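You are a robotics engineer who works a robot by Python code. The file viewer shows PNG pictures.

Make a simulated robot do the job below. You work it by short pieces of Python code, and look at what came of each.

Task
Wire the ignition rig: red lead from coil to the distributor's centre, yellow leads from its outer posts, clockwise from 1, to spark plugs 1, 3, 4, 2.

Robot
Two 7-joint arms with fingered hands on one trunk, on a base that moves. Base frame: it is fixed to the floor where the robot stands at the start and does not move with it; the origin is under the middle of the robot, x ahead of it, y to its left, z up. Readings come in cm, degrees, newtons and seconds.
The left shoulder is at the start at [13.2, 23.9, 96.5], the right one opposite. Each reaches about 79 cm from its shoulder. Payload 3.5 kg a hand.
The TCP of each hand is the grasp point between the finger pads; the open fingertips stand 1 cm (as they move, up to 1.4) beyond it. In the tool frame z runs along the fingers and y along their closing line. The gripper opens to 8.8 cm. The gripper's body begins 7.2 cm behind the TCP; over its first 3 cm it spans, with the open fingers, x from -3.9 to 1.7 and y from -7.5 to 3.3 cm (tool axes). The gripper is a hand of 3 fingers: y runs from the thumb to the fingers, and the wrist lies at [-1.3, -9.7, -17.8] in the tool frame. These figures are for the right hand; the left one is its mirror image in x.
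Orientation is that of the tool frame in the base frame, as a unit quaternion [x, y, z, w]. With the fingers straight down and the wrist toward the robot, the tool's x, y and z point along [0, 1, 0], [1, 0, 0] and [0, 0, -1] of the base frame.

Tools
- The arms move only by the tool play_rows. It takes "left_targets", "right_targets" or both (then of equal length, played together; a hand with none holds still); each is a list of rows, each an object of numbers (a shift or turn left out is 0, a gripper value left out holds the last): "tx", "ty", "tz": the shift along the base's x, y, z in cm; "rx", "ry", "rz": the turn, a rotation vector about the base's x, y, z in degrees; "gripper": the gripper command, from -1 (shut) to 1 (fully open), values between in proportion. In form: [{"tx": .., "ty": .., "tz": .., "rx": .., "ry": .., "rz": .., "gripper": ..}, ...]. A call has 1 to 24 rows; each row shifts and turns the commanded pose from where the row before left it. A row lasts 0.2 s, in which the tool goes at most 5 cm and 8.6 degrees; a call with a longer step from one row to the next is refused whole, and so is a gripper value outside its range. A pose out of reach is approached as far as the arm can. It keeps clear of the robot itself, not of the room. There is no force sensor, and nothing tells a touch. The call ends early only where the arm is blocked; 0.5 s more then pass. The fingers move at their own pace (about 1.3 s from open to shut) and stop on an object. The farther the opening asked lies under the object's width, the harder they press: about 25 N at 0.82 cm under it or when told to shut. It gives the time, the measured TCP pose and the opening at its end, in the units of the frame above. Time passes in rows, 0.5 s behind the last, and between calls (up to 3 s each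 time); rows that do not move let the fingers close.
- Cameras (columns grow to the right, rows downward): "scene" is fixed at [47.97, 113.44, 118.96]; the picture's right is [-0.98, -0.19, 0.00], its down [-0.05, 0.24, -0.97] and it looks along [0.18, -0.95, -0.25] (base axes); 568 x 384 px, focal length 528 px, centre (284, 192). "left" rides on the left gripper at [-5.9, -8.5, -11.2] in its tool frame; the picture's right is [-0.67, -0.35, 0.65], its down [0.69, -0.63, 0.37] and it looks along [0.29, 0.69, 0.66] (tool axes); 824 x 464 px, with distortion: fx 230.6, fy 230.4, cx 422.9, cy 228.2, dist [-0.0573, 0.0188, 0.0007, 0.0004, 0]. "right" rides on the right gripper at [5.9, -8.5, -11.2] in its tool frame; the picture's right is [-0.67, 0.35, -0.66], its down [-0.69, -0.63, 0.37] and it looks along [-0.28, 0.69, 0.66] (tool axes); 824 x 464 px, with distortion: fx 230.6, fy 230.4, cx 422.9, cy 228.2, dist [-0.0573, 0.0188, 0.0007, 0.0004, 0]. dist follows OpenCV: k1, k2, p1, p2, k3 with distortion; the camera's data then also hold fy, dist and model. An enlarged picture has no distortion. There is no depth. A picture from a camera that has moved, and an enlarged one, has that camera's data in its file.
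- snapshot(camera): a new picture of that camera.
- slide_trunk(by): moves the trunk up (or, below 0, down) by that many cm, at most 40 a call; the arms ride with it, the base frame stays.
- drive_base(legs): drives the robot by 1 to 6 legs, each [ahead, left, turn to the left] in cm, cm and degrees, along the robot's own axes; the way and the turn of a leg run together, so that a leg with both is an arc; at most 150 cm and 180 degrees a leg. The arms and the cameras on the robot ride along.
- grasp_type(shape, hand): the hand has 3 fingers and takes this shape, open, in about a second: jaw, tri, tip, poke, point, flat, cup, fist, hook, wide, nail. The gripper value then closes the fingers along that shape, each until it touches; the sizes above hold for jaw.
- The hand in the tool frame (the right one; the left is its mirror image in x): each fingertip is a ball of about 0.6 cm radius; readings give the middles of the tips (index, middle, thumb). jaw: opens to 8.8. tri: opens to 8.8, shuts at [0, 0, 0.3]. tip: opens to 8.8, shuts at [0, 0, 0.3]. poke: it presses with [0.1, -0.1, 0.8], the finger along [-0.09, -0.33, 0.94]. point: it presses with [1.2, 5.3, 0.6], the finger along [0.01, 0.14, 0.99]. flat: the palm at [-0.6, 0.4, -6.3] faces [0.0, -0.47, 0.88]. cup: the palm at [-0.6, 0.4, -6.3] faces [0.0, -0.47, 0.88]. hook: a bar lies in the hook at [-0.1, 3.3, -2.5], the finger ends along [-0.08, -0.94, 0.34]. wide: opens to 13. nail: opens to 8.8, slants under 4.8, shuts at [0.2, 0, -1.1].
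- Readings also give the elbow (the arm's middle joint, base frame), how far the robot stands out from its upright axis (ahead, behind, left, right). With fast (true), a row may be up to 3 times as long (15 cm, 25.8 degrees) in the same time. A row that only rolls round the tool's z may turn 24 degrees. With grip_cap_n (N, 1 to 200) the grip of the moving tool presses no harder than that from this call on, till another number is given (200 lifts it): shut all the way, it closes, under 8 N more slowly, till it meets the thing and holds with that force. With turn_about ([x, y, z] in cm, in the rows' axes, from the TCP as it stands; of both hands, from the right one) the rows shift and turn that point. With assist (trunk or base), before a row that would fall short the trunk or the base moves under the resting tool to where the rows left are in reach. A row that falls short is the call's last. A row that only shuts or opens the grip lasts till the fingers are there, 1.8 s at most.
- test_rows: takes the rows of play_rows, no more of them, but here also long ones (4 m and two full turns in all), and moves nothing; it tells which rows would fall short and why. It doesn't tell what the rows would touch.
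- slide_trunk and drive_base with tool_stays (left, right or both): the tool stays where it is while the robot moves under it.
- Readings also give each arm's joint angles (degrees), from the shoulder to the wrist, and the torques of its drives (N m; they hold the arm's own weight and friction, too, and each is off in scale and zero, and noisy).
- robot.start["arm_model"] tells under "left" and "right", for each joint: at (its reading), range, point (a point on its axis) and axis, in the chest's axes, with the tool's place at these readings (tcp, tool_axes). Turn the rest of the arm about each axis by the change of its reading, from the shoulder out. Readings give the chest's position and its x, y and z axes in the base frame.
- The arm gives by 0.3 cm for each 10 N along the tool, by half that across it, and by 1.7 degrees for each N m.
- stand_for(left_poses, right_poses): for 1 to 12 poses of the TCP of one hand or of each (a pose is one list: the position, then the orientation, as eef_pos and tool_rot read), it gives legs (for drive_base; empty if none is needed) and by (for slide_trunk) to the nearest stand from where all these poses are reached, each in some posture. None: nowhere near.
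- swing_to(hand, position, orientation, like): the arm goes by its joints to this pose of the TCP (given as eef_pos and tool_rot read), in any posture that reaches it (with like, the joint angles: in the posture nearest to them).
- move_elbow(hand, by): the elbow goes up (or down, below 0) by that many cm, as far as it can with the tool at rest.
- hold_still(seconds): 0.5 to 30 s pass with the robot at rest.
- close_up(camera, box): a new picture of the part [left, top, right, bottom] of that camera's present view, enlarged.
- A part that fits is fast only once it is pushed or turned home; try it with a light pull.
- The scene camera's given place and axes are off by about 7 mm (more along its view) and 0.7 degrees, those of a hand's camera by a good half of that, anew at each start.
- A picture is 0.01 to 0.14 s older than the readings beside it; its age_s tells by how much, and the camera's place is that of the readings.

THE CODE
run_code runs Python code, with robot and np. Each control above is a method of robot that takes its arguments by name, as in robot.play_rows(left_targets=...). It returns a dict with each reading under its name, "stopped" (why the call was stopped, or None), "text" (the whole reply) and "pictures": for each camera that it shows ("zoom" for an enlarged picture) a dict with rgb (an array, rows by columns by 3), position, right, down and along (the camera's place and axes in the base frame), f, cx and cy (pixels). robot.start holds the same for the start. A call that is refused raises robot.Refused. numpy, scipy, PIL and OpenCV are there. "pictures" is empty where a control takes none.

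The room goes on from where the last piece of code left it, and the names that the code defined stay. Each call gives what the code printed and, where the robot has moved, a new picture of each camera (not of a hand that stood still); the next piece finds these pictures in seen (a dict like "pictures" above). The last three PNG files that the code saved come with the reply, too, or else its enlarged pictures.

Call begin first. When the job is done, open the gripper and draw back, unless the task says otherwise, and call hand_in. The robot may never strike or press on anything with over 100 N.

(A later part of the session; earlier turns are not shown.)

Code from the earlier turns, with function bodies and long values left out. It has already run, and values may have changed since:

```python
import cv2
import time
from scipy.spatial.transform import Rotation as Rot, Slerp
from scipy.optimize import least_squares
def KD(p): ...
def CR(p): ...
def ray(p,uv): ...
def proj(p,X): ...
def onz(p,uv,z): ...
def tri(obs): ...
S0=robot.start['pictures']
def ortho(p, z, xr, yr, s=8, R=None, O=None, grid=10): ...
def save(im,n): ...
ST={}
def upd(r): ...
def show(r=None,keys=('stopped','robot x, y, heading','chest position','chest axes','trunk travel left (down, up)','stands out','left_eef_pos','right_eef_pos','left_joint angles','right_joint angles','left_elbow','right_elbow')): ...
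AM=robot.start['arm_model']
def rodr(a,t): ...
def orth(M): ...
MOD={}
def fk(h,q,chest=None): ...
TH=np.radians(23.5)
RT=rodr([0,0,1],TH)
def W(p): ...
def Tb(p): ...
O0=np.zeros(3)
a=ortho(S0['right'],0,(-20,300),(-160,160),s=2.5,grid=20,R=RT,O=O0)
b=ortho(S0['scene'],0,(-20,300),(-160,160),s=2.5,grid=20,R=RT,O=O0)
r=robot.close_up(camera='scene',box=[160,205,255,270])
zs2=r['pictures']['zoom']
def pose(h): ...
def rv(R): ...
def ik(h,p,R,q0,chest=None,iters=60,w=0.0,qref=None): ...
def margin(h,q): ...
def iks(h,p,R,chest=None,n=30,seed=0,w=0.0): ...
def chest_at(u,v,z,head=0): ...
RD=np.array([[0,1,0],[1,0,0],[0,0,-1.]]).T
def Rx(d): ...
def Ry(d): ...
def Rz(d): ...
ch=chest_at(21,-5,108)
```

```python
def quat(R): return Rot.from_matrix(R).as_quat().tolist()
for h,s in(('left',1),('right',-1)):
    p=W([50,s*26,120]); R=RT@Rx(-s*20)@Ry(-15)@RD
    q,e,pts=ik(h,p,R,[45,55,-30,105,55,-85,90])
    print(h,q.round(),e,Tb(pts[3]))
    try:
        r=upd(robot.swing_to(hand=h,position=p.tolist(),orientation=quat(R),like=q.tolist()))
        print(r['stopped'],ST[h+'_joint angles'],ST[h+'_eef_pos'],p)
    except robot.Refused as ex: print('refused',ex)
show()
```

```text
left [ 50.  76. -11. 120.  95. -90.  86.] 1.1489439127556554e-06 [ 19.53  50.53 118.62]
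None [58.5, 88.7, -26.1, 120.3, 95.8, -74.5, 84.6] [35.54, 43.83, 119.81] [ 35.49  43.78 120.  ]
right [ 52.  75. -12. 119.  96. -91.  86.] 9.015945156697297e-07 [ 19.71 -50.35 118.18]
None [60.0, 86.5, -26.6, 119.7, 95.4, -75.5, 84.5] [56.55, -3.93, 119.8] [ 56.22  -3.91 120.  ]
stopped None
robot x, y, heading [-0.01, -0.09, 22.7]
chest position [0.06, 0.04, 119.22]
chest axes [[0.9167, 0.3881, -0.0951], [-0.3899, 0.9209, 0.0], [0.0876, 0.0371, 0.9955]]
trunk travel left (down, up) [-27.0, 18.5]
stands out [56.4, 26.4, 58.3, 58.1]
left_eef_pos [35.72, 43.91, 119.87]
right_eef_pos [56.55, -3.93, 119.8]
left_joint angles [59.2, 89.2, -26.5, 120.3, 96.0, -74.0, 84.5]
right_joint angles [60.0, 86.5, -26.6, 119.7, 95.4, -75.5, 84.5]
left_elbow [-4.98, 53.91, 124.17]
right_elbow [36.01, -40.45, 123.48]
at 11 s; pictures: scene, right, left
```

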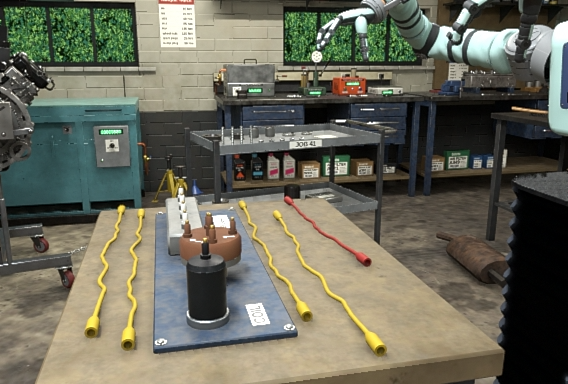

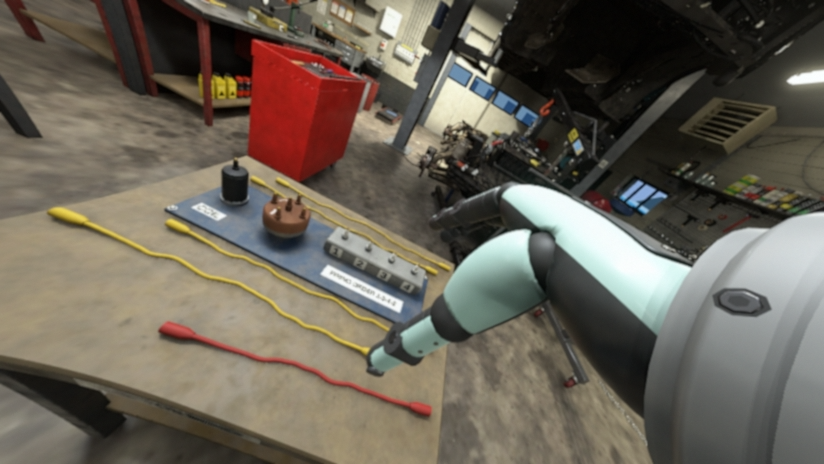

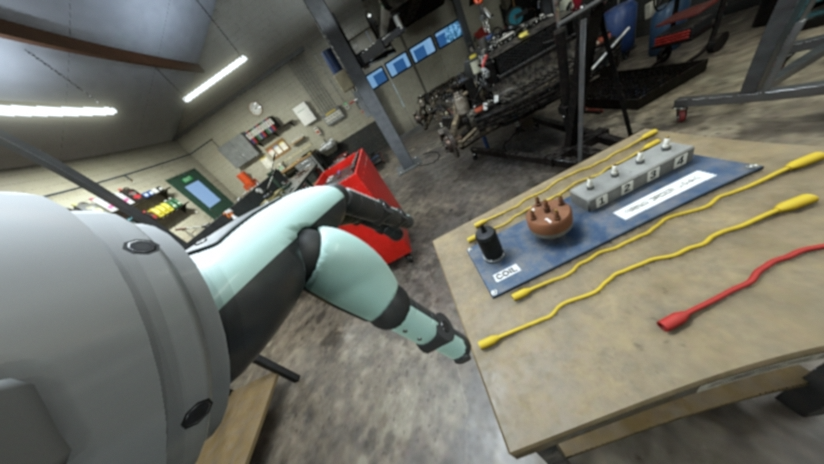

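```python
r=upd(robot.drive_base(legs=[[19,-7,0.8]])); show()
r=upd(robot.slide_trunk(by=-6)); show()
print(Tb([*ST['robot x, y, heading'][:2],0]))
```

```text
stopped None
robot x, y, heading [20.09, 1.17, 23.8]
chest position [20.43, 0.94, 119.15]
chest axes [[0.9113, 0.4003, -0.0963], [-0.4021, 0.9156, 0.0005], [0.0884, 0.0383, 0.9954]]
trunk travel left (down, up) [-26.8, 18.6]
stands out [56.5, 25.0, 58.2, 58.1]
left_eef_pos [55.43, 45.15, 119.74]
right_eef_pos [76.79, -2.17, 119.72]
left_joint angles [59.1, 89.1, -26.6, 120.3, 96.0, -73.9, 84.5]
right_joint angles [60.2, 86.3, -26.8, 119.5, 95.5, -75.7, 84.6]
left_elbow [14.38, 54.82, 123.97]
right_elbow [57.13, -39.22, 123.17]
stopped None
robot x, y, heading [20.07, 1.17, 23.8]
chest position [21.85, 1.65, 112.92]
chest axes [[0.9034, 0.3968, -0.1624], [-0.4021, 0.9156, -0.0001], [0.1487, 0.0654, 0.9867]]
trunk travel left (down, up) [-20.8, 24.6]
stands out [56.2, 25.1, 58.9, 58.5]
left_eef_pos [55.13, 45.18, 113.94]
right_eef_pos [76.38, -2.31, 114.03]
left_joint angles [62.6, 97.0, -26.8, 124.2, 98.2, -69.6, 85.5]
right_joint angles [64.9, 94.6, -28.5, 123.7, 97.7, -70.9, 85.7]
left_elbow [13.71, 54.77, 120.08]
right_elbow [56.25, -39.69, 119.31]
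[18.87 -6.93  0.  ]
at 14 s; pictures: scene, right, left
```

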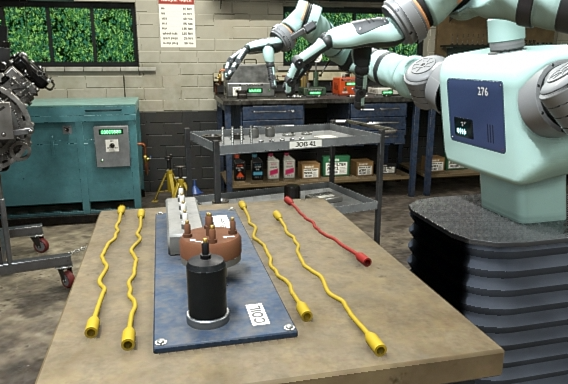

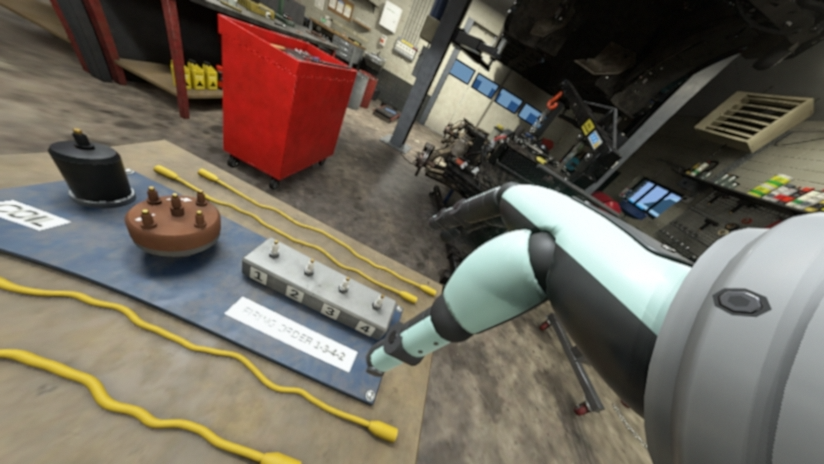

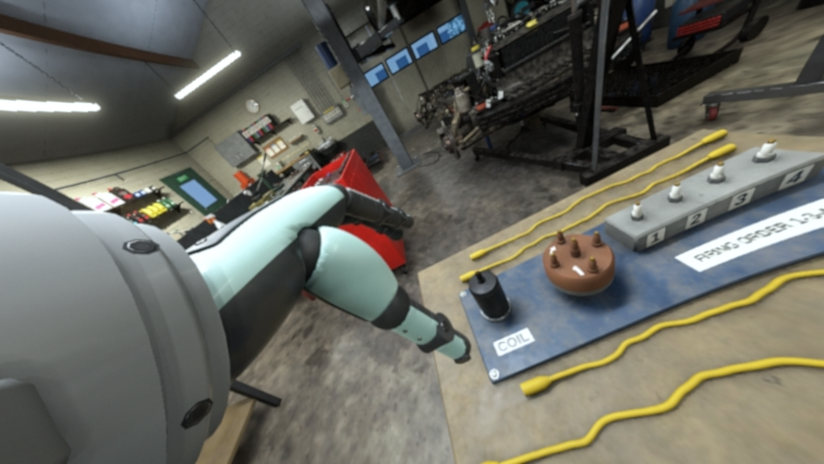

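```python
CMD={}
def mkrows(p0,R0,p1,R1,step=4.0,rstep=7.5,n=None):
    d=p1-p0; w=np.degrees(rv(R1@R0.T))
    if n is None: n=max(1,int(np.ceil(max(np.linalg.norm(d)/step,np.linalg.norm(w)/rstep))))
    return [dict(tx=d[0]/n,ty=d[1]/n,tz=d[2]/n,rx=w[0]/n,ry=w[1]/n,rz=w[2]/n) for i in range(n)]
def fl(rows): return [{k:float(v) for k,v in r.items()} for r in rows]
def play(rows,**kw):
    n=len(next(iter(rows.values()))); r=None
    for i in range(0,n,24):
        r=upd(robot.play_rows(**{h+'_targets':fl(v[i:i+24]) for h,v in rows.items()},**kw))
        if r['stopped']: print('STOPPED',r['stopped']); break
    return r
def goto(tg,step=4.0,rstep=7.5,grip=None,test=False,quiet=False,**kw):
    # tg: {hand:(p,R)} in TABLE frame
    n=1
    T={h:(W(p),RT@R) for h,(p,R) in tg.items()}
    for h,(p,R) in T.items(): n=max(n,len(mkrows(*pose(h),p,R,step,rstep)))
    rows={h:mkrows(*pose(h),p,R,n=n) for h,(p,R) in T.items()}
    if grip is not None:
        for h in rows: rows[h][0]['gripper']=grip
    if test:
        r=robot.test_rows(**{h+'_targets':fl(v[:24]) for h,v in rows.items()}); print(r['text']); return r
    r=play(rows,**kw)
    if not quiet:
      for h,(p,R) in T.items():
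        pp,RR=pose(h); print(h,'at',Tb(pp),'err',Tb(pp-p),'rot err %.2f'%np.degrees(np.linalg.norm(rv(R@RR.T))),'q',np.round(ST[h+'_joint angles']),'elb',Tb(ST[h+'_elbow']).round(),'w',ST[h+'_gripper_width'])
    return r
def tpose(h):
    p,R=pose(h); return Tb(p),RT.T@R
def curcam(cam):
    return robot.snapshot(camera=cam)['pictures'][cam]
def look(cam,X,half,cur=None,name=None):
    # X in table frame; half = half height of view in cm
    if cur is None: cur=curcam(cam)
    Xw=W(X); uv=proj(cur,Xw); H,Wd=cur['rgb'].shape[:2]
    dep=(Xw-cur['position'])@cur['along']; hh=max(cur['f']*half/dep,H/12); hw=hh*Wd/H
    hw=min(hw,Wd/2); hh=min(hh,H/2)
    cx=np.clip(uv[0],hw,Wd-hw); cy=np.clip(uv[1],hh,H-hh)
    z=robot.close_up(camera=cam,box=[float(cx-hw),float(cy-hh),float(cx+hw),float(cy+hh)])['pictures']['zoom']
    z=dict(z); z['cam']=cam
    if cam!='scene': z['tcp']=pose(cam)
    if name: save(z['rgb'],name)
    return z
goto({'left':([76,12,112],Rx(-10)@RD),'right':([72,-24,112],Rx(10)@Ry(-10)@RD)})
a=look('left',[83,3,93],7,name='a.png'); b=look('right',[83,3,93],7,name='b.png');c=look('right',[86,-23,90],9,name='c.png')
print({k:v for k,v in a.items() if k!='rgb'})
```

```text
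left at [ 76.11  11.9  111.92] err [ 0.11 -0.1  -0.08] rot err 0.15 q [  88.   66.  -45.  100.  106. -101.   86.] elb [ 49.  37. 118.] w 8.78
right at [ 72.06 -24.14 111.76] err [ 0.06 -0.14 -0.24] rot err 0.20 q [ 86.  71. -45. 118.  96. -99. 101.] elb [ 48. -53. 118.] w 8.76
{'position': array([ 58.75,  34.33, 124.08]), 'right': array([-0.01, -0.85, -0.53]), 'down': array([-0.82,  0.31, -0.48]), 'along': array([ 0.57,  0.43, -0.7 ]), 'f': 1004.2, 'cx': -70.4, 'cy': 160.2, 'age_s': 0.039, 'cam': 'left', 'tcp': (array([ 65.05,  41.26, 111.92]), array([[-0.39,  0.92,  0.07],
       [ 0.9 ,  0.4 , -0.16],
       [-0.18,  0.  , -0.98]]))}
at 16 s; pictures: scene, right, left, a.png, b.png, c.png
```

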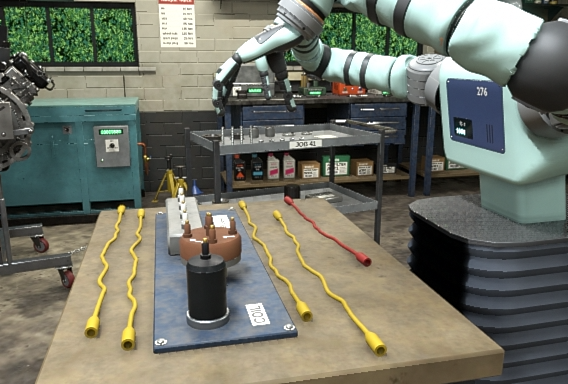

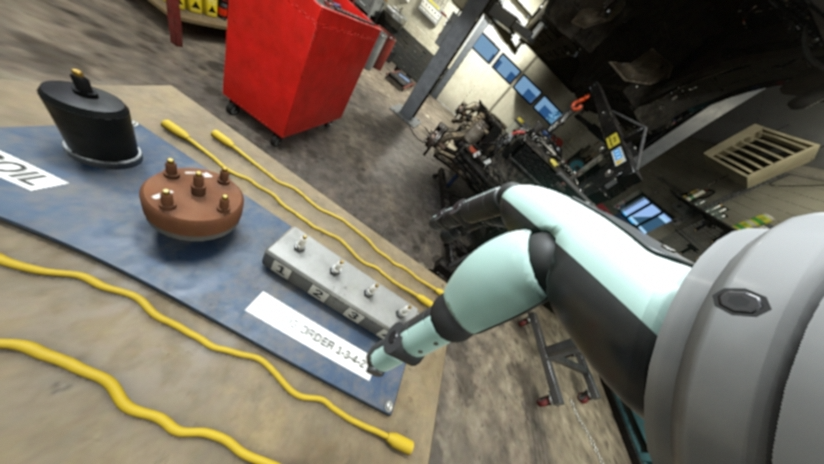

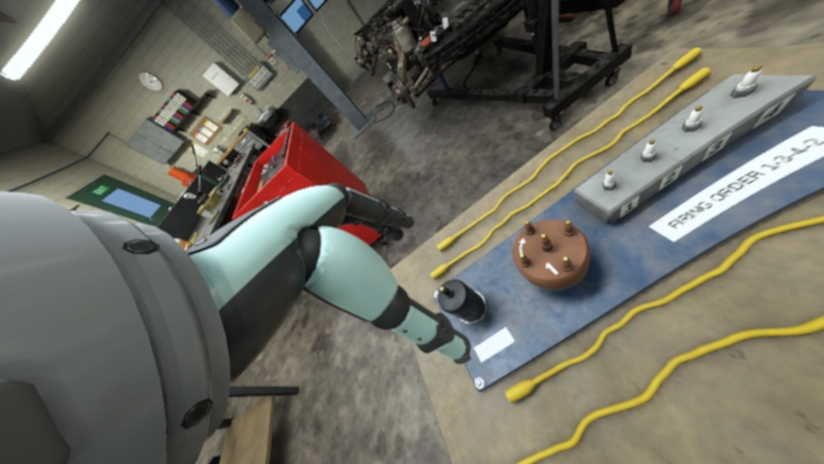

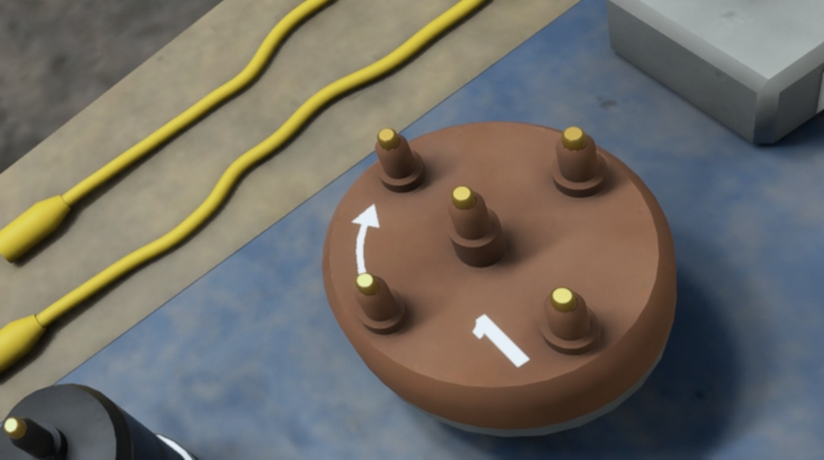

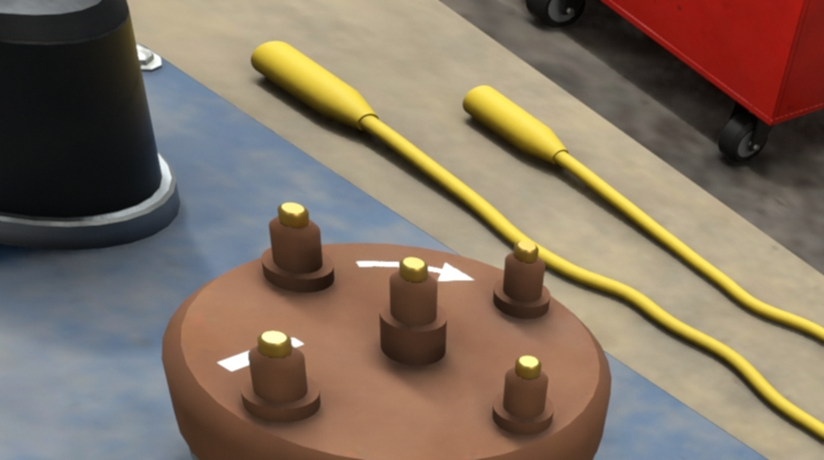

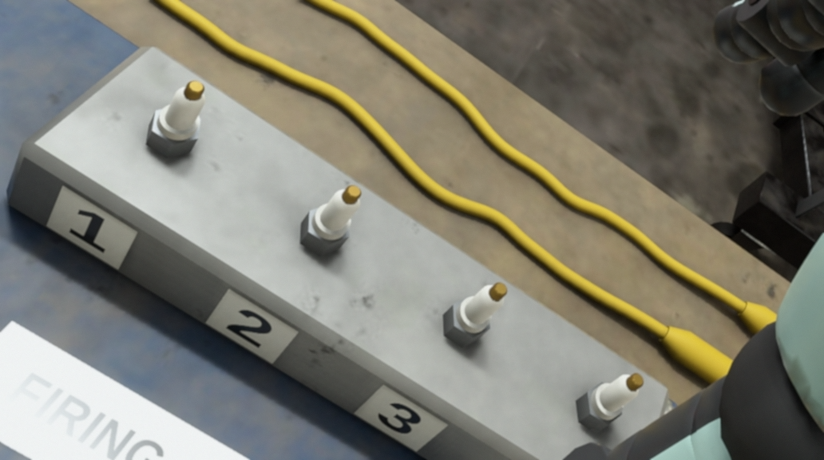

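```python
P0={}
P0['d1']=tri([(a,(562,298)),(b,(274,342))])[0]
P0['dL']=tri([(a,(365,283)),(b,(292,212))])[0]
P0['dF']=tri([(a,(387,137)),(b,(526,249))])[0]
P0['dR']=tri([(a,(573,137)),(b,(528,365))])[0]
P0['dC']=tri([(a,(461,196)),(b,(412,268))])[0]
L=seen['left'];Rr=seen['right']
P0['coil']=tri([(a,(15,428)),(Rr,(77,73))])[0]
for i,(u1,u2) in enumerate([((194,91),(611,173)),((351,195),(653,143)),((498,292),(699,109)),((634,382),(757,69))]):
    P0['p%d'%(i+1)]=tri([(c,u1),(L,u2)])[0]
P0={k:Tb(v) for k,v in P0.items()}
for k,v in P0.items(): print(k,v)
def goldblob(z,X,rad=0.9):
    uv=proj(z,W(X)); dist=np.linalg.norm(W(X)-z['position']); dep=(W(X)-z['position'])@z['along']
    s=z['f']/dep
    hsv=cv2.cvtColor(cv2.GaussianBlur(np.ascontiguousarray(z['rgb']),(0,0),0.7),cv2.COLOR_RGB2HSV_FULL).astype(float)
    hue=hsv[...,0]*360/256
    m=((hue>33)&(hue<70)&(hsv[...,1]>105)&(hsv[...,2]>35))|((hue>45)&(hue<70)&(hsv[...,1]>60)&(hsv[...,2]>215))
    m=cv2.morphologyEx(m.astype(np.uint8),cv2.MORPH_OPEN,np.ones((3,3),np.uint8))
    n,lab,st,ce=cv2.connectedComponentsWithStats(m); best=None
    for i in range(1,n):
        pts=np.argwhere(lab==i)[:,::-1].astype(np.int32); hull=cv2.convexHull(pts); M=cv2.moments(hull)
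        if M['m00']<1: continue
        cc=np.array([M['m10'],M['m01']])/M['m00']+0.5; ar=M['m00']/s**2/(dist/dep)
        d=np.linalg.norm(cc-uv)/s
        if d<rad*dist/dep and 0.15<ar<0.5 and (best is None or d<best[0]): best=(d,cc,ar,hull)
    return best
OBS=[];TH_=[]
def survey(cam,names=None):
    cur=curcam(cam); H,Wd=cur['rgb'].shape[:2]
    for k,X in P0.items():
        if names and k not in names: continue
        Xc=(W(X)-cur['position'])@CR(cur)
        if Xc[2]<3 or np.hypot(Xc[0],Xc[1])/Xc[2]>1.5: continue
        uv=proj(cur,W(X))
        if not(15<uv[0]<Wd-15 and 15<uv[1]<H-15): continue
        z=look(cam,X,1.0,cur); bb=goldblob(z,X,1.3 if cam=='scene' else 0.9)
        if bb is None: continue
        im=np.ascontiguousarray(z['rgb']).copy(); cv2.polylines(im,[bb[3]],True,(0,255,255),1)
        th=cv2.getRectSubPix(im,(70,70),tuple(map(float,bb[1]))); cv2.putText(th,str(len(OBS)),(0,10),0,0.4,(255,0,255),1)
        zz={kk:v for kk,v in z.items() if kk!='rgb'}
        OBS.append(dict(cam=cam,k=k,z=zz,uv=bb[1],view=(cam,ST['time_s'] if cam!='scene' else 0),th=th))
def sheet(obs,name,cols=14):
    t=[o['th'] for o in obs]; t+= [np.zeros_like(t[0])]*(-len(t)%cols)
    save(np.vstack([np.hstack(t[i:i+cols]) for i in range(0,len(t),cols)]),name)
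t0=time.time()
for cam in('left','right','scene'): survey(cam)
print(len(OBS),time.time()-t0); sheet(OBS,'a.png')
```

```text
d1 [78.31  1.25 92.55]
dL [82.02  5.01 92.65]
dF [85.81  1.24 92.63]
dR [82.11 -2.51 92.51]
dC [82.07  1.27 93.58]
coil [83.84 16.77 94.85]
p1 [ 85.7  -13.12  90.02]
p2 [ 85.76 -20.12  89.85]
p3 [ 85.94 -27.25  89.69]
p4 [ 86.01 -34.35  89.63]
26 24.23741626739502
at 16 s; pictures: a.png
```

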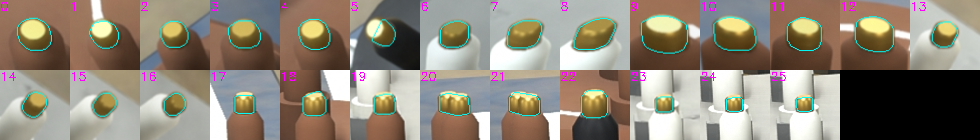

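```python
views=[
 {'left':([80,14,108],Rz(0)@Rx(-50)@RD),'right':([80,-20,106],Rx(50)@RD)},
 {'left':([74,14,106],Rz(45)@Rx(-65)@RD),'right':([74,-24,104],Rz(-45)@Rx(65)@RD)},
 {'left':([72,2,106],Rz(20)@Rx(-45)@RD),'right':([76,-34,104],Rz(-20)@Rx(45)@RD)},
 {'left':([74,26,108],Rz(-25)@Rx(-25)@RD),'right':([76,-6,106],Rz(-20)@Rx(35)@RD)},
]
for v in views:
    r=goto(v)
    if r['stopped']: break
    for cam in('left','right'): survey(cam)
print(len(OBS)); sheet(OBS,'a.png')
```

```text
left at [ 79.88  14.15 108.04] err [-0.12  0.15  0.04] rot err 0.45 q [ 60.  65. -26.  90. 112. -66.  64.] elb [ 46.  40. 108.] w 8.78
right at [ 79.86 -19.89 106.25] err [-0.14  0.11  0.25] rot err 0.19 q [ 64.  58. -33.  96.  96. -61.  78.] elb [ 49. -51. 107.] w 8.76
left at [ 74.11  13.88 106.07] err [ 0.11 -0.12  0.07] rot err 0.58 q [ 39.  62. -19. 132.  46. -82. 154.] elb [ 40.  41. 102.] w 8.78
right at [ 74.19 -23.94 103.93] err [ 0.19  0.06 -0.07] rot err 0.33 q [ 42.  51. -24. 131.  41. -91. 155.] elb [ 43. -52.  98.] w 8.76
left at [ 71.73   1.99 105.77] err [-0.27 -0.01 -0.23] rot err 0.57 q [ 64.  57. -35. 125.  73. -91. 134.] elb [ 48.  36. 107.] w 8.78
right at [ 75.9  -33.96 104.11] err [-0.1   0.04  0.11] rot err 0.32 q [ 43.  78. -20. 111.  85. -59.  95.] elb [ 39. -59. 109.] w 8.76
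left at [ 74.21  26.08 108.2 ] err [0.21 0.08 0.2 ] rot err 0.41 q [ 60.  72. -18.  80. 135. -99.  33.] elb [ 43.  41. 111.] w 8.78
right at [ 76.02  -6.04 105.7 ] err [ 0.02 -0.04 -0.3 ] rot err 0.42 q [  83.   38.  -50.  105.   75. -101.  138.] elb [ 56. -39. 110.] w 8.76
90
at 24 s; pictures: scene, right, left, a.png
```

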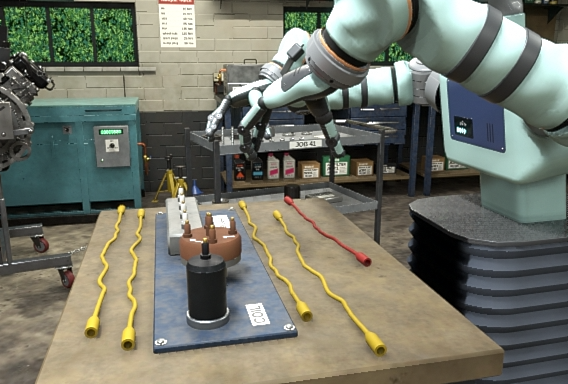

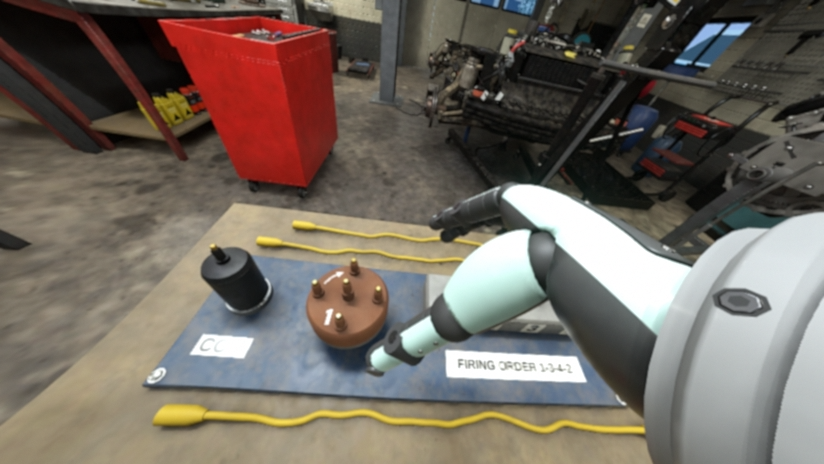

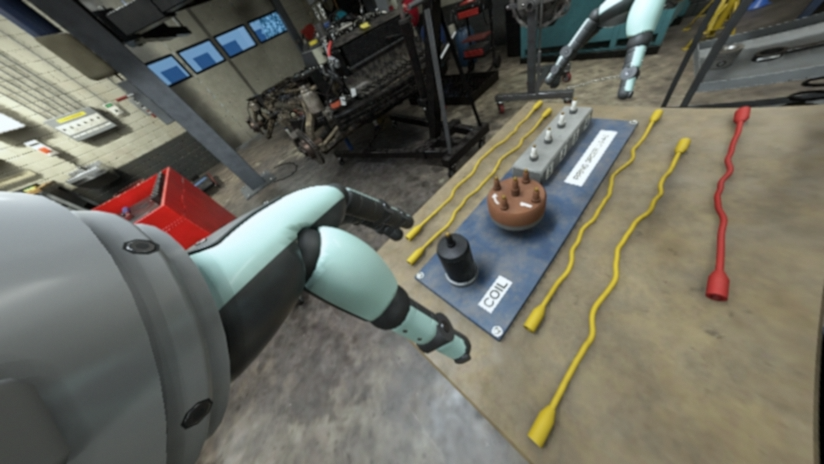

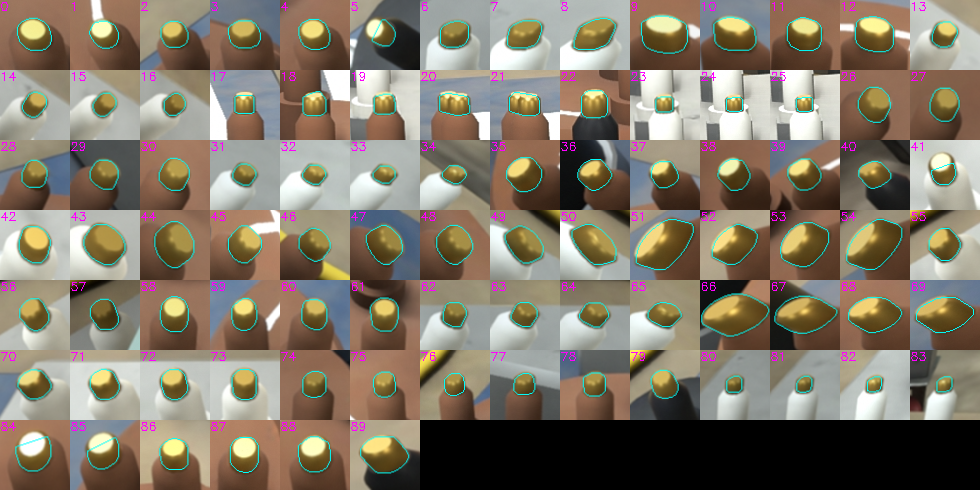

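```python
BAD={5,20,21,41,84,85}
def corr(z,c):
    z=dict(z); R=CR(z); z['position']=np.array(z['position'])+R@c[:3]; R2=R@Rot.from_rotvec(np.radians(c[3:])).as_matrix()
    z['right'],z['down'],z['along']=R2.T; return z
def bundle(sp=0.1,sr=0.12):
    obs=[o for i,o in enumerate(OBS) if i not in BAD]
    names=list(P0); views=sorted({o['view'] for o in obs if o['cam']!='scene'}); cams=['left','right','scene']
    x0=np.r_[np.concatenate([P0[k] for k in names]),np.zeros(18+6*len(views))]
    pre=[(CR(o['z']),np.array(o['z']['position']),ray(o['z'],o['uv'])[1]@CR(o['z'])) for o in obs]
    def unpack(x):
        n=3*len(names); return x[:n].reshape(-1,3),x[n:n+18].reshape(3,6),x[n+18:].reshape(-1,6)
    def res(x):
        P,C,V=unpack(x); out=[]
        for o,(R,p,d) in zip(obs,pre):
            c=C[cams.index(o['cam'])].copy()
            if o['cam']!='scene': c+=V[views.index(o['view'])]
            X=W(P[names.index(o['k'])])-(p+R@c[:3]); dd=R@Rot.from_rotvec(np.radians(c[3:])).apply(d)
            out.append(np.cross(X,dd)/0.03)
        return np.r_[np.concatenate(out),(C/np.array([[.4]*3+[.4]*3]*2+[[.7,.7,1.2,.7,.7,.7]])).ravel(),(V/np.array([sp]*3+[sr]*3)).ravel()]
    s=least_squares(res,x0,loss='soft_l1',f_scale=2)
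    P,C,V=unpack(s.x); e=np.linalg.norm(res(s.x)[:3*len(obs)].reshape(-1,3),axis=1)*0.03
    cov=np.linalg.inv(s.jac.T@s.jac); sd=np.sqrt(np.diag(cov))
    print('rms',np.sqrt((e**2).mean()),'max',e.max(),[(OBS.index(o) if False else o['k'],o['cam'],round(x,2)) for o,x in zip(obs,e) if x>0.06])
    print('C',C,'\nsd',unpack(sd)[1]); print('V',V,'std',V.std(0)); print('Psd',unpack(sd)[0].mean(0))
    return dict(zip(names,P)),dict(zip(cams,C))
PP,CC=bundle()
for k,v in PP.items(): print(k,v)
```

```text
rms 0.17698547912807855 max 1.6151085111219636 [('p1', 'scene', np.float64(0.06)), ('p2', 'scene', np.float64(0.09)), ('p3', 'scene', np.float64(1.62))]
C [[ 0.57 -0.12 -0.21 -0.05 -0.1   0.14]
 [-0.3  -0.16  0.71  0.02  0.22  0.1 ]
 [ 0.28  0.7   0.62  0.47  0.2  -0.03]] 
sd [[0.13 0.11 0.18 0.13 0.19 0.16]
 [0.14 0.13 0.18 0.17 0.18 0.17]
 [0.27 0.34 0.53 0.22 0.17 0.32]]
V [[-0.02 -0.01  0.02  0.03 -0.01  0.05]
 [ 0.08  0.05 -0.03 -0.03  0.04 -0.02]
 [-0.04 -0.   -0.   -0.01 -0.    0.01]
 [ 0.04 -0.04 -0.    0.04  0.03  0.01]
 [-0.03  0.   -0.   -0.02 -0.07 -0.04]
 [ 0.01 -0.03  0.02  0.01  0.01  0.06]
 [-0.03 -0.02 -0.02 -0.   -0.03 -0.01]
 [-0.01 -0.   -0.02 -0.   -0.02  0.03]
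 [-0.01  0.07  0.02 -0.03  0.03 -0.05]
 [ 0.03 -0.03  0.03  0.03  0.03 -0.03]] std [0.03 0.03 0.02 0.02 0.03 0.04]
Psd [0.15 0.11 0.15]
d1 [78.26  0.8  92.83]
dL [81.97  4.5  92.83]
dF [85.67  0.79 92.81]
dR [81.95 -2.9  92.81]
dC [81.96  0.79 93.82]
coil [84.   16.26 94.77]
p1 [ 85.43 -13.19  90.63]
p2 [ 85.41 -19.97  90.62]
p3 [ 85.38 -26.75  90.59]
p4 [ 85.36 -33.54  90.63]
at 24 s; pictures: none, as the robot has not moved
```

```python
BAD.add(25)
PP,CC=bundle(0.06,0.06)
for k,v in PP.items(): print(k,v)
done=set()
for o in OBS:
    if o['cam']!='scene' and o['view'] not in done:
        done.add(o['view']); p,R=o['z']['tcp']; print(o['view'],(o['z']['position']-p)@R,(R.T@CR(o['z']))[:,2].round(3))
P0=dict(PP)
def lookc(cam,X,half,cur=None,name=None):
    z=look(cam,X,half,cur,name); return corr(z,CC[cam])
# boots
z1=lookc('left',[54.3,-1,83],3,name='a.png'); z2=lookc('scene',[54.3,-1,83],3,name='b.png'); z3=lookc('left',[64.7,27,83],3,name='c.png')
```

```text
rms 0.009430197467374323 max 0.03085774535883503 []
C [[ 0.57 -0.09 -0.18 -0.06 -0.12  0.08]
 [-0.25 -0.2   0.75 -0.03  0.18  0.05]
 [ 0.16  0.39  0.27  0.25  0.3  -0.12]] 
sd [[0.1  0.08 0.13 0.09 0.15 0.12]
 [0.1  0.1  0.12 0.13 0.13 0.12]
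 [0.21 0.27 0.48 0.18 0.14 0.31]]
V [[-0.01 -0.01  0.02  0.01 -0.    0.02]
 [ 0.05  0.05 -0.04 -0.02  0.03 -0.02]
 [-0.05  0.01  0.01 -0.01 -0.02  0.03]
 [ 0.04 -0.06 -0.    0.03  0.03  0.  ]
 [-0.03  0.01  0.01 -0.02 -0.05 -0.03]
 [ 0.   -0.03  0.01  0.01  0.    0.02]
 [-0.02 -0.01 -0.04  0.   -0.02  0.  ]
 [-0.02 -0.01 -0.01 -0.   -0.01  0.02]
 [ 0.02  0.07  0.02 -0.02  0.02 -0.05]
 [ 0.01 -0.02  0.02  0.01  0.01  0.  ]] std [0.03 0.04 0.02 0.02 0.02 0.02]
Psd [0.1  0.07 0.1 ]
d1 [78.29  0.81 92.76]
dL [81.99  4.51 92.77]
dF [85.7   0.79 92.74]
dR [81.99 -2.9  92.74]
dC [82.    0.8  93.76]
coil [84.02 16.27 94.73]
p1 [ 85.48 -13.2   90.55]
p2 [ 85.47 -20.    90.54]
p3 [ 85.46 -26.8   90.54]
p4 [ 85.44 -33.6   90.56]
('left', 15.7) [ -5.93  -8.52 -11.3 ] [0.28 0.69 0.66]
('right', 15.7) [  5.85  -8.52 -11.37] [-0.28  0.69  0.66]
('left', 18.0) [ -5.99  -8.41 -11.16] [0.28 0.69 0.66]
('right', 18.0) [  5.91  -8.49 -11.24] [-0.29  0.69  0.66]
('left', 19.8) [ -5.94  -8.56 -11.29] [0.28 0.7  0.66]
('right', 19.8) [  5.96  -8.42 -11.29] [-0.28  0.69  0.66]
('left', 21.4) [ -5.85  -8.5  -11.25] [0.28 0.69 0.66]
('right', 21.4) [  5.95  -8.5  -11.27] [-0.28  0.69  0.66]
('left', 24.1) [ -5.93  -8.5  -11.21] [0.28 0.69 0.66]
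('right', 24.1) [  5.85  -8.53 -11.27] [-0.28  0.69  0.66]
at 24 s; pictures: a.png, b.png, c.png
```

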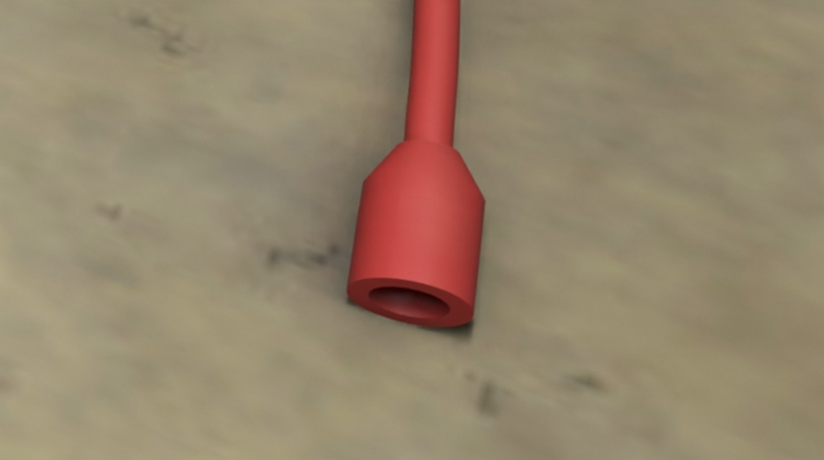

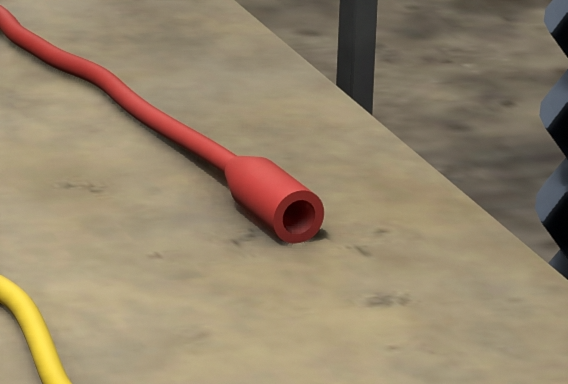

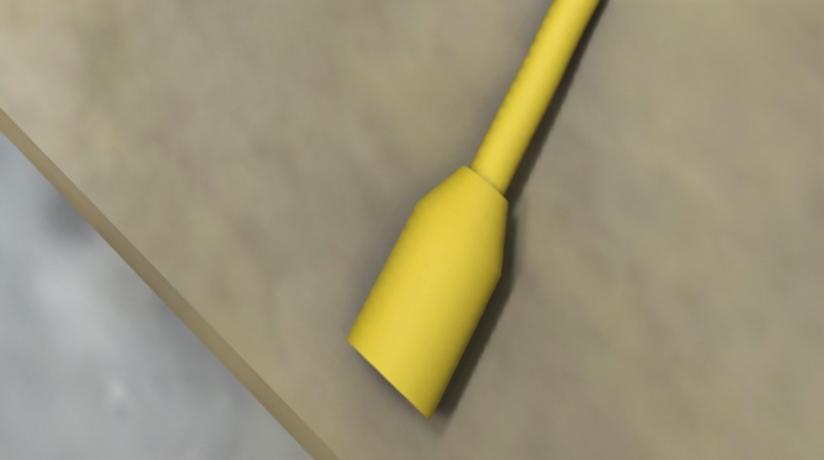

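```python
from scipy.ndimage import map_coordinates
SH=dict(r0=0.9,L1=3.0,r1=0.45,L2=4.3)
def unit(v): v=np.array(v,float); return v/np.linalg.norm(v)
def perp(a):
    b=np.cross(a,[0,0,1.]) if abs(a[2])<0.9 else np.cross(a,[1.,0,0]); b=unit(b); return b,np.cross(a,b)
def colscore(rgb,col):
    f=cv2.GaussianBlur(np.ascontiguousarray(rgb),(0,0),0.8).astype(float); R,G,B=f[...,0],f[...,1],f[...,2]
    if col=='red':
        return np.clip(((R-G)/(R+12)-0.40)*5+0.5,0,1)*np.clip(((B+6)/(G+6)-0.78)*10,0,1)
    return np.clip(((G-B)/(G+12)-0.42)*5+0.5,0,1)*np.clip((G/(R+1)-0.68)*10,0,1)
# boot: m = mouth centre, a = unit axis pointing OUT of the mouth (table frame)
def bpts(m,a,sh,par,e=None):
    b,c=perp(a) if e is None else (unit(e-a*(e@a)),np.cross(a,unit(e-a*(e@a))))
    ring,t,ang=par.T
    S=np.array([0,sh['L1'],sh['L2']]);Rr=np.array([sh['r0'],sh['r0'],sh['r1']])
    s=np.interp(ring+t,[0,1,2],S); r=np.interp(ring+t,[0,1,2],Rr)
    return m-s[:,None]*a+r[:,None]*(np.cos(ang)[:,None]*b+np.sin(ang)[:,None]*c)
def projT(z,X): return proj(z,np.atleast_2d(X)@RT.T).reshape(-1,2)
def outline(z,m,a,sh,e):
    an=np.linspace(0,2*np.pi,120,endpoint=False)
    par=np.array([[k,0,t] for k in range(3) for t in an]); uv=projT(z,bpts(m,a,sh,par,e))
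    idx=cv2.convexHull(uv.astype(np.float32),returnPoints=False)[:,0]; cen=uv[idx].mean(0); out=[];N=[]
    sc=np.linalg.norm(uv[0]-uv[60])/1.8+np.linalg.norm(uv[30]-uv[90])/1.8; sc/=2
    for i,j in zip(idx,np.roll(idx,-1)):
        d=uv[j]-uv[i]; Ld=np.linalg.norm(d)
        if Ld<1e-6: continue
        n=np.array([d[1],-d[0]])/Ld
        if n@(uv[i]-cen)<0: n=-n
        ki,kj=par[i,0],par[j,0]
        if ki==kj:
            if ki<2 and i%3==0: out.append(par[i]);N.append(n)
        elif abs(ki-kj)==1:
            for t in np.linspace(0.04,0.96,22 if min(ki,kj)==0 else 8):
                out.append([min(ki,kj),t,par[i,2]]);N.append(n)
    return np.array(out),np.array(N),sc
def fitboot(views,m,a,col,shape=False,zfix=None,sh=None,searches=(0.7,0.5,0.3,0.2,0.12,0.1),name='fit.png',prior=None,verbose=True):
    sh=dict(sh or SH); m=np.array(m,float); a=unit(a); sc=[colscore(z['rgb'],col) for z in views]
    for rad in searches:
        e=perp(a)[0]; b,c=perp(a); data=[]
        for z,S in zip(views,sc):
            par,N,s=outline(z,m,a,sh,e); uv=projT(z,bpts(m,a,sh,par,e)); K=max(4,int(rad*s)); ts=np.arange(-K-3,K+3.01,0.5)
            pts=uv[:,None]+ts[None,:,None]*N[:,None]
            v=map_coordinates(S,[pts[...,1]-0.5,pts[...,0]-0.5],order=1,mode='constant',cval=np.nan)
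            keep=[];tg=[]
            for i in range(len(par)):
                cr=[k for k in range(6,len(ts)-7) if v[i,k]>=0.5>v[i,k+1] and v[i,k-5]>0.6 and v[i,k+6]<0.4]
                if cr:
                    k=min(cr,key=lambda k:abs(ts[k])); t=ts[k]+0.5*(v[i,k]-0.5)/(v[i,k]-v[i,k+1]); keep.append(i); tg.append(uv[i]+t*N[i])
            if keep: data.append((z,par[keep],N[keep],np.array(tg),s))
        def un(x):
            s2=dict(sh)
            if shape:
                for k,d in zip(('r0','L1','r1','L2'),x[5:]): s2[k]+=d
            return m+x[:3],unit(a+x[3]*b+x[4]*c),s2
        def res(x):
            m2,a2,s2=un(x); o=[((projT(z,bpts(m2,a2,s2,par,e))-tg)*N).sum(1)/s/0.02 for z,par,N,tg,s in data]
            ex=[x[:3]/1.0,x[3:5]/0.3]
            if shape: ex.append(np.array([x[5],x[6],x[7],(s2['L2']-4.3)*20]))
            if zfix is not None: ex.append(np.tile([(m2[2]-zfix)/0.05,a2[2]/0.02],10))
            if prior is not None: ex.append(prior(m2,a2))
            return np.concatenate(o+ex)
        s=least_squares(res,np.zeros(9 if shape else 5),loss='cauchy',f_scale=max(1,rad/0.08))
        m,a,sh=un(s.x)
    rr=res(s.x); n=sum(len(d[1]) for d in data); sd=np.sqrt(np.diag(np.linalg.inv(s.jac.T@s.jac)))
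    if verbose: print('mouth',m,'axis',np.round(a,3).tolist(),'n',[len(d[1]) for d in data],'med %.3f'%(np.median(np.abs(rr[:n]))*0.02),'sd',np.round(sd[:5],3).tolist(), {k:round(float(v),3) for k,v in sh.items()} if shape else '')
    if name:
        ims=[]
        for z in views:
            im=np.ascontiguousarray(z['rgb']).copy(); drawboot(im,z,m,a,sh)
            for d in data:
                if d[0] is z:
                    for t in d[3]: cv2.circle(im,tuple((t-0.5).round().astype(int).tolist()),1,(0,0,255),-1)
            cc=projT(z,m-2*a)[0]; s_=z['f']/((W(m)-z['position'])@z['along']); w=int(max(7*s_,150))
            ims.append(cv2.resize(cv2.getRectSubPix(im,(w,w),tuple(map(float,cc))),(420,420),interpolation=cv2.INTER_AREA if w>420 else cv2.INTER_CUBIC))
        save(np.hstack(ims),name)
    return (m,a,sh) if shape else (m,a)
def drawboot(im,z,m,a,sh=None,colr=(0,255,255)):
    sh=sh or SH; an=np.linspace(0,2*np.pi,60)
    uv=projT(z,bpts(m,a,sh,np.array([[k,0,t] for k in range(3) for t in an])))-0.5
    cv2.polylines(im,[(cv2.convexHull(uv.astype(np.float32))*16).astype(np.int32)],True,colr,1,cv2.LINE_AA,4)
    cv2.polylines(im,[(uv[:60]*16).astype(np.int32)],True,colr,1,cv2.LINE_AA,4)
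def triT(obs): X,e=tri(obs); return Tb(X),e
m0,e=triT([(z1,(410,302)),(z2,(299,217))]); m1,e2=triT([(z1,(429,146)),(z2,(232,164))]); print(m0,e,m1,e2,np.linalg.norm(m1-m0))
m,a,sh=fitboot([z1,z2],m0,m0-m1,'red',shape=True,name='a.png')
z4=lookc('scene',[64.7,27,83],3); z5=lookc('right',[64.7,27,83],3)
m0=Tb(onz(z3,(389,380),83)); m1=Tb(onz(z3,(487,183),83)); print(m0,m1,np.linalg.norm(m1-m0))
m,a,sh=fitboot([z3,z4],m0,m0-m1,'yellow',shape=True,name='b.png')
```

```text
[53.91  0.84 82.95] [0.05 0.05] [54.4  -3.4  83.13] [0.01 0.01] 4.264907149074162
mouth [54.    0.93 83.06] axis [-0.087, 0.996, -0.009] n [84, 83] med 0.008 sd [0.007, 0.012, 0.016, 0.004, 0.01] {'r0': 0.829, 'L1': 2.95, 'r1': 0.387, 'L2': 4.3}
[63.55 29.14 83.  ] [63.55 24.92 83.  ] 4.222768417742824
mouth [63.58 29.15 83.07] axis [0.006, 1.0, 0.025] n [78, 64] med 0.005 sd [0.003, 0.007, 0.012, 0.002, 0.008] {'r0': 0.848, 'L1': 3.001, 'r1': 0.422, 'L2': 4.299}
at 24 s; pictures: a.png, b.png
```

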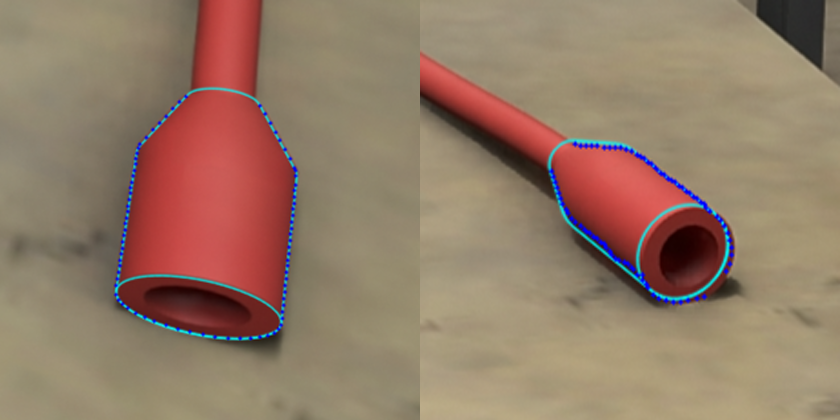

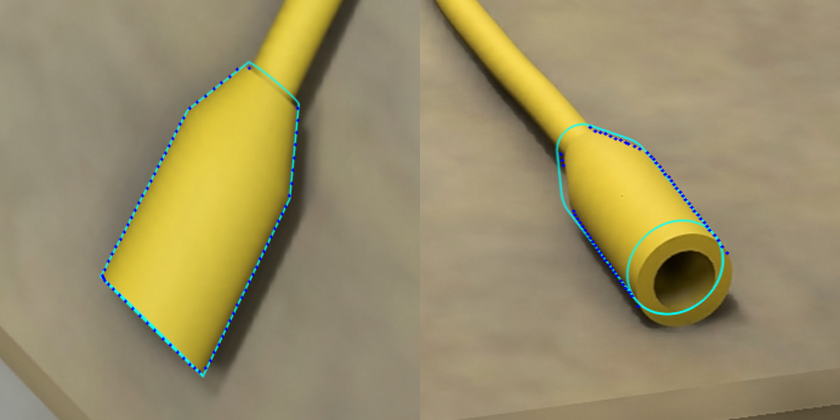

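```python
SH=dict(r0=0.845,L1=3.0,r1=0.42,L2=4.25)
def grip(hs,g,n=1,**kw):
    if isinstance(hs,str): hs=[hs]
    return play({h:[dict(gripper=g)]+[dict(tx=0)]*(n-1) for h in hs},**kw)
for g in (0,-0.2,-0.35,-0.5,-0.62,-0.8):
    grip(['left','right'],g); print(g,ST['right_gripper_width'],ST['right_fingertips'],ST['left_gripper_width'],ST['left_fingertips'])
grip(['left','right'],-0.62)
p,R=tpose('right'); tips=p+np.array(ST['right_fingertips'])@R.T
ims=[]
for cam,nm in(('right','a.png'),('left','b.png'),('scene','c.png')):
    z=lookc(cam,p-R[:,2]*(1 if cam=='right' else 3),4 if cam=='right' else 7); im=np.ascontiguousarray(z['rgb']).copy()
    for t in tips:
        uv=projT(z,t)[0]; s=z['f']/((W(t)-z['position'])@z['along']); cv2.circle(im,tuple(uv.astype(int).tolist()),int(0.6*s),(255,0,0),1)
    save(im,nm)
```

```text
0 4.11 [[0.45, 2.54, 0.24], [-0.92, 2.72, 0.33], [0.04, -2.47, 0.2]] 4.1 [[-0.46, 2.56, 0.25], [0.9, 2.83, 0.31], [0.02, -2.52, 0.26]]
-0.2 3.51 [[0.46, 2.34, 0.29], [-0.81, 2.32, 0.28], [0.0, -2.32, 0.24]] 3.43 [[-0.47, 2.29, 0.32], [0.88, 2.32, 0.24], [0.07, -2.36, 0.16]]
-0.35 2.66 [[0.53, 1.99, 0.43], [-0.96, 2.0, 0.45], [0.03, -2.0, 0.27]] 2.73 [[-0.51, 2.02, 0.44], [0.88, 2.01, 0.25], [0.03, -1.95, 0.23]]
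-0.5 2.27 [[0.41, 1.56, 0.33], [-0.89, 1.66, 0.28], [-0.06, -1.65, 0.26]] 2.17 [[-0.49, 1.46, 0.33], [0.99, 1.8, 0.3], [-0.06, -1.45, 0.17]]
-0.62 1.79 [[0.48, 1.21, 0.17], [-0.86, 1.41, 0.28], [0.12, -1.07, 0.09]] 1.72 [[-0.51, 1.39, 0.42], [0.92, 1.4, 0.21], [-0.06, -1.45, 0.17]]
-0.8 0.77 [[0.49, 0.74, 0.32], [-0.81, 1.0, 0.27], [0.16, -0.63, 0.14]] 0.79 [[-0.6, 0.69, 0.18], [0.93, 0.89, 0.25], [-0.13, -0.67, 0.12]]
at 31 s; pictures: scene, right, left, a.png, b.png, c.png
```

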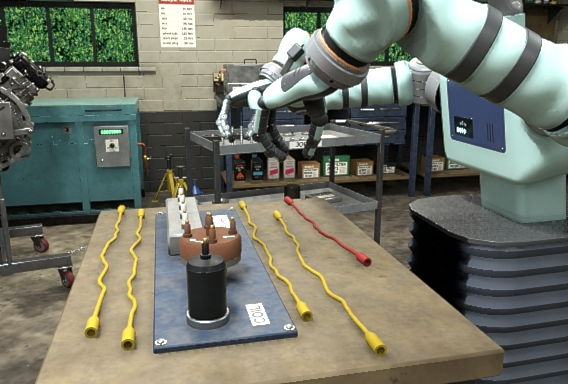

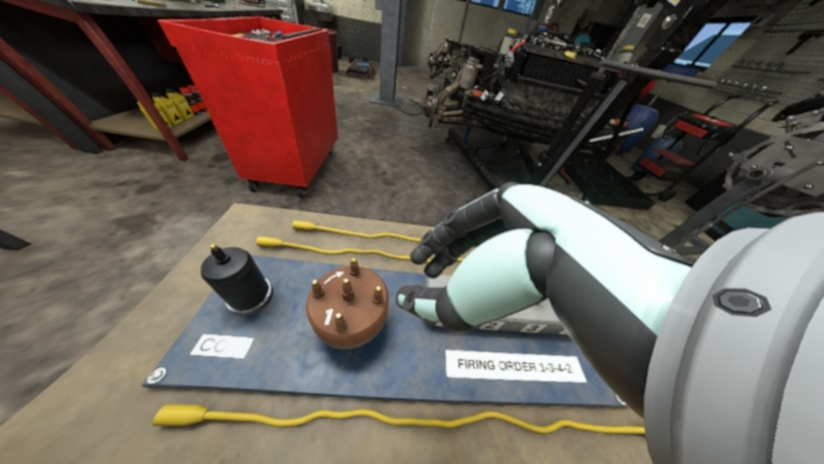

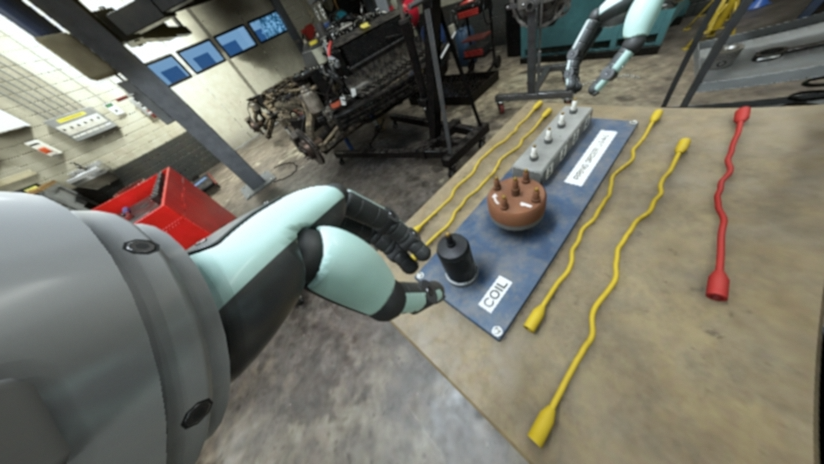

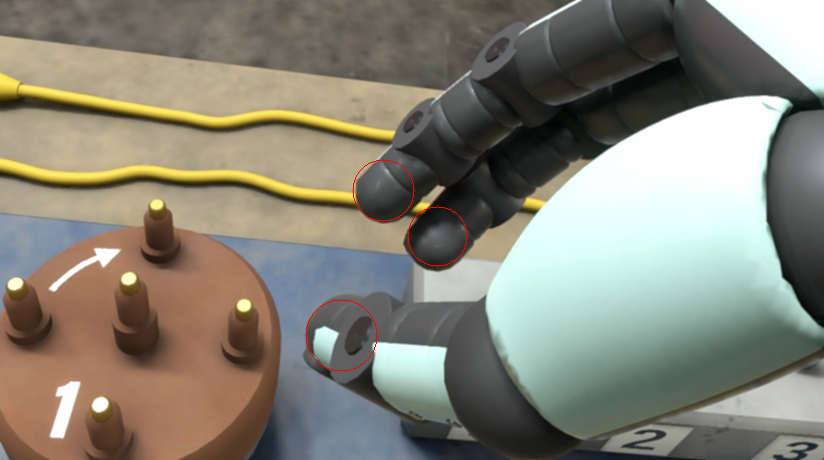

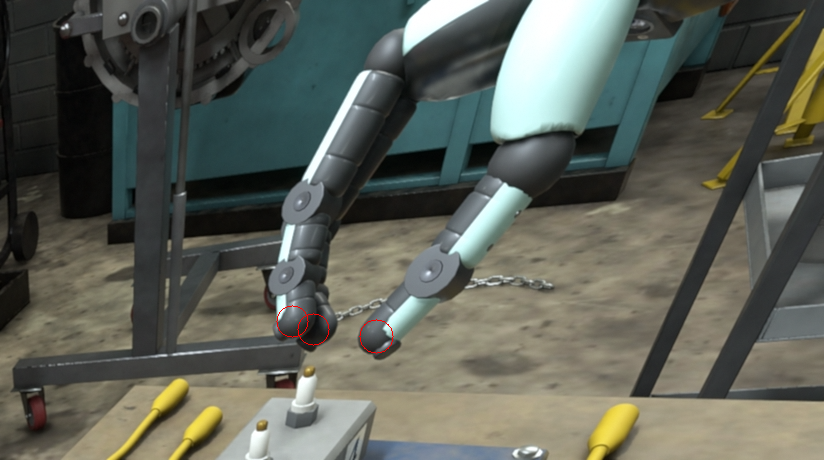

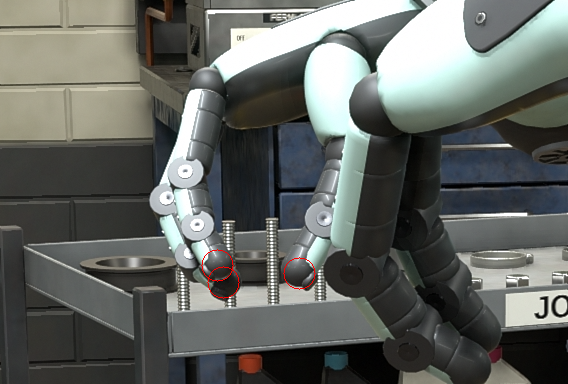

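```python
SG={'left':1,'right':-1}
def graspR(h,a,t=15,roll=0):
    # tool rotation for a boot lying with mouth direction a (table frame)
    a=unit([a[0],a[1],0]); x=a*SG[h]; z=np.array([0,0,-1.]); y=np.cross(z,x)
    R=np.array([x,y,z]).T
    R=R@Ry(SG[h]*t)
    return rodr(a,np.radians(roll))@R
ZT=82.2
def grasppose(h,m,a,t=15,s=2.05,hgt=1.05):
    a=unit([a[0],a[1],0]); p=np.array(m)-a*s; p[2]=ZT+hgt
    return p,graspR(h,a,t)
grip(['left','right'],0.0)
cur=curcam('right')
gl=grasppose('left',[54,0.93,83],[-0.087,0.996,0]); gr=grasppose('right',[58.6,-46,83],[0.09,-0.996,0])
print(gl[1],gr[1])
for h,g in(('left',gl),('right',gr)):
    q,e,pts=ik(h,W(g[0]),RT@g[1],ST[h+'_joint angles']); print(h,q.round(),e,Tb(pts[3]),Tb(pts[5]))
print(Tb(ST['chest position']))
```

```text
[[-0.08  1.   -0.02]
 [ 0.96  0.09  0.26]
 [ 0.26  0.   -0.97]] [[-0.09  1.    0.02]
 [ 0.96  0.09 -0.26]
 [-0.26  0.   -0.97]]
left [  89.   28.  -96.  128.   98. -137.  171.] 0.46023992071306574 [ 56.51  19.54 109.17] [ 44.83  -5.32 100.76]
right [ 28.  95. -48. 135.  44. -68.  86.] 1.2254535350720711e-06 [ 31.69 -60.79 113.86] [ 48.46 -41.47 100.76]
[ 20.93  -7.17 113.03]
at 32 s; pictures: scene, right, left
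```

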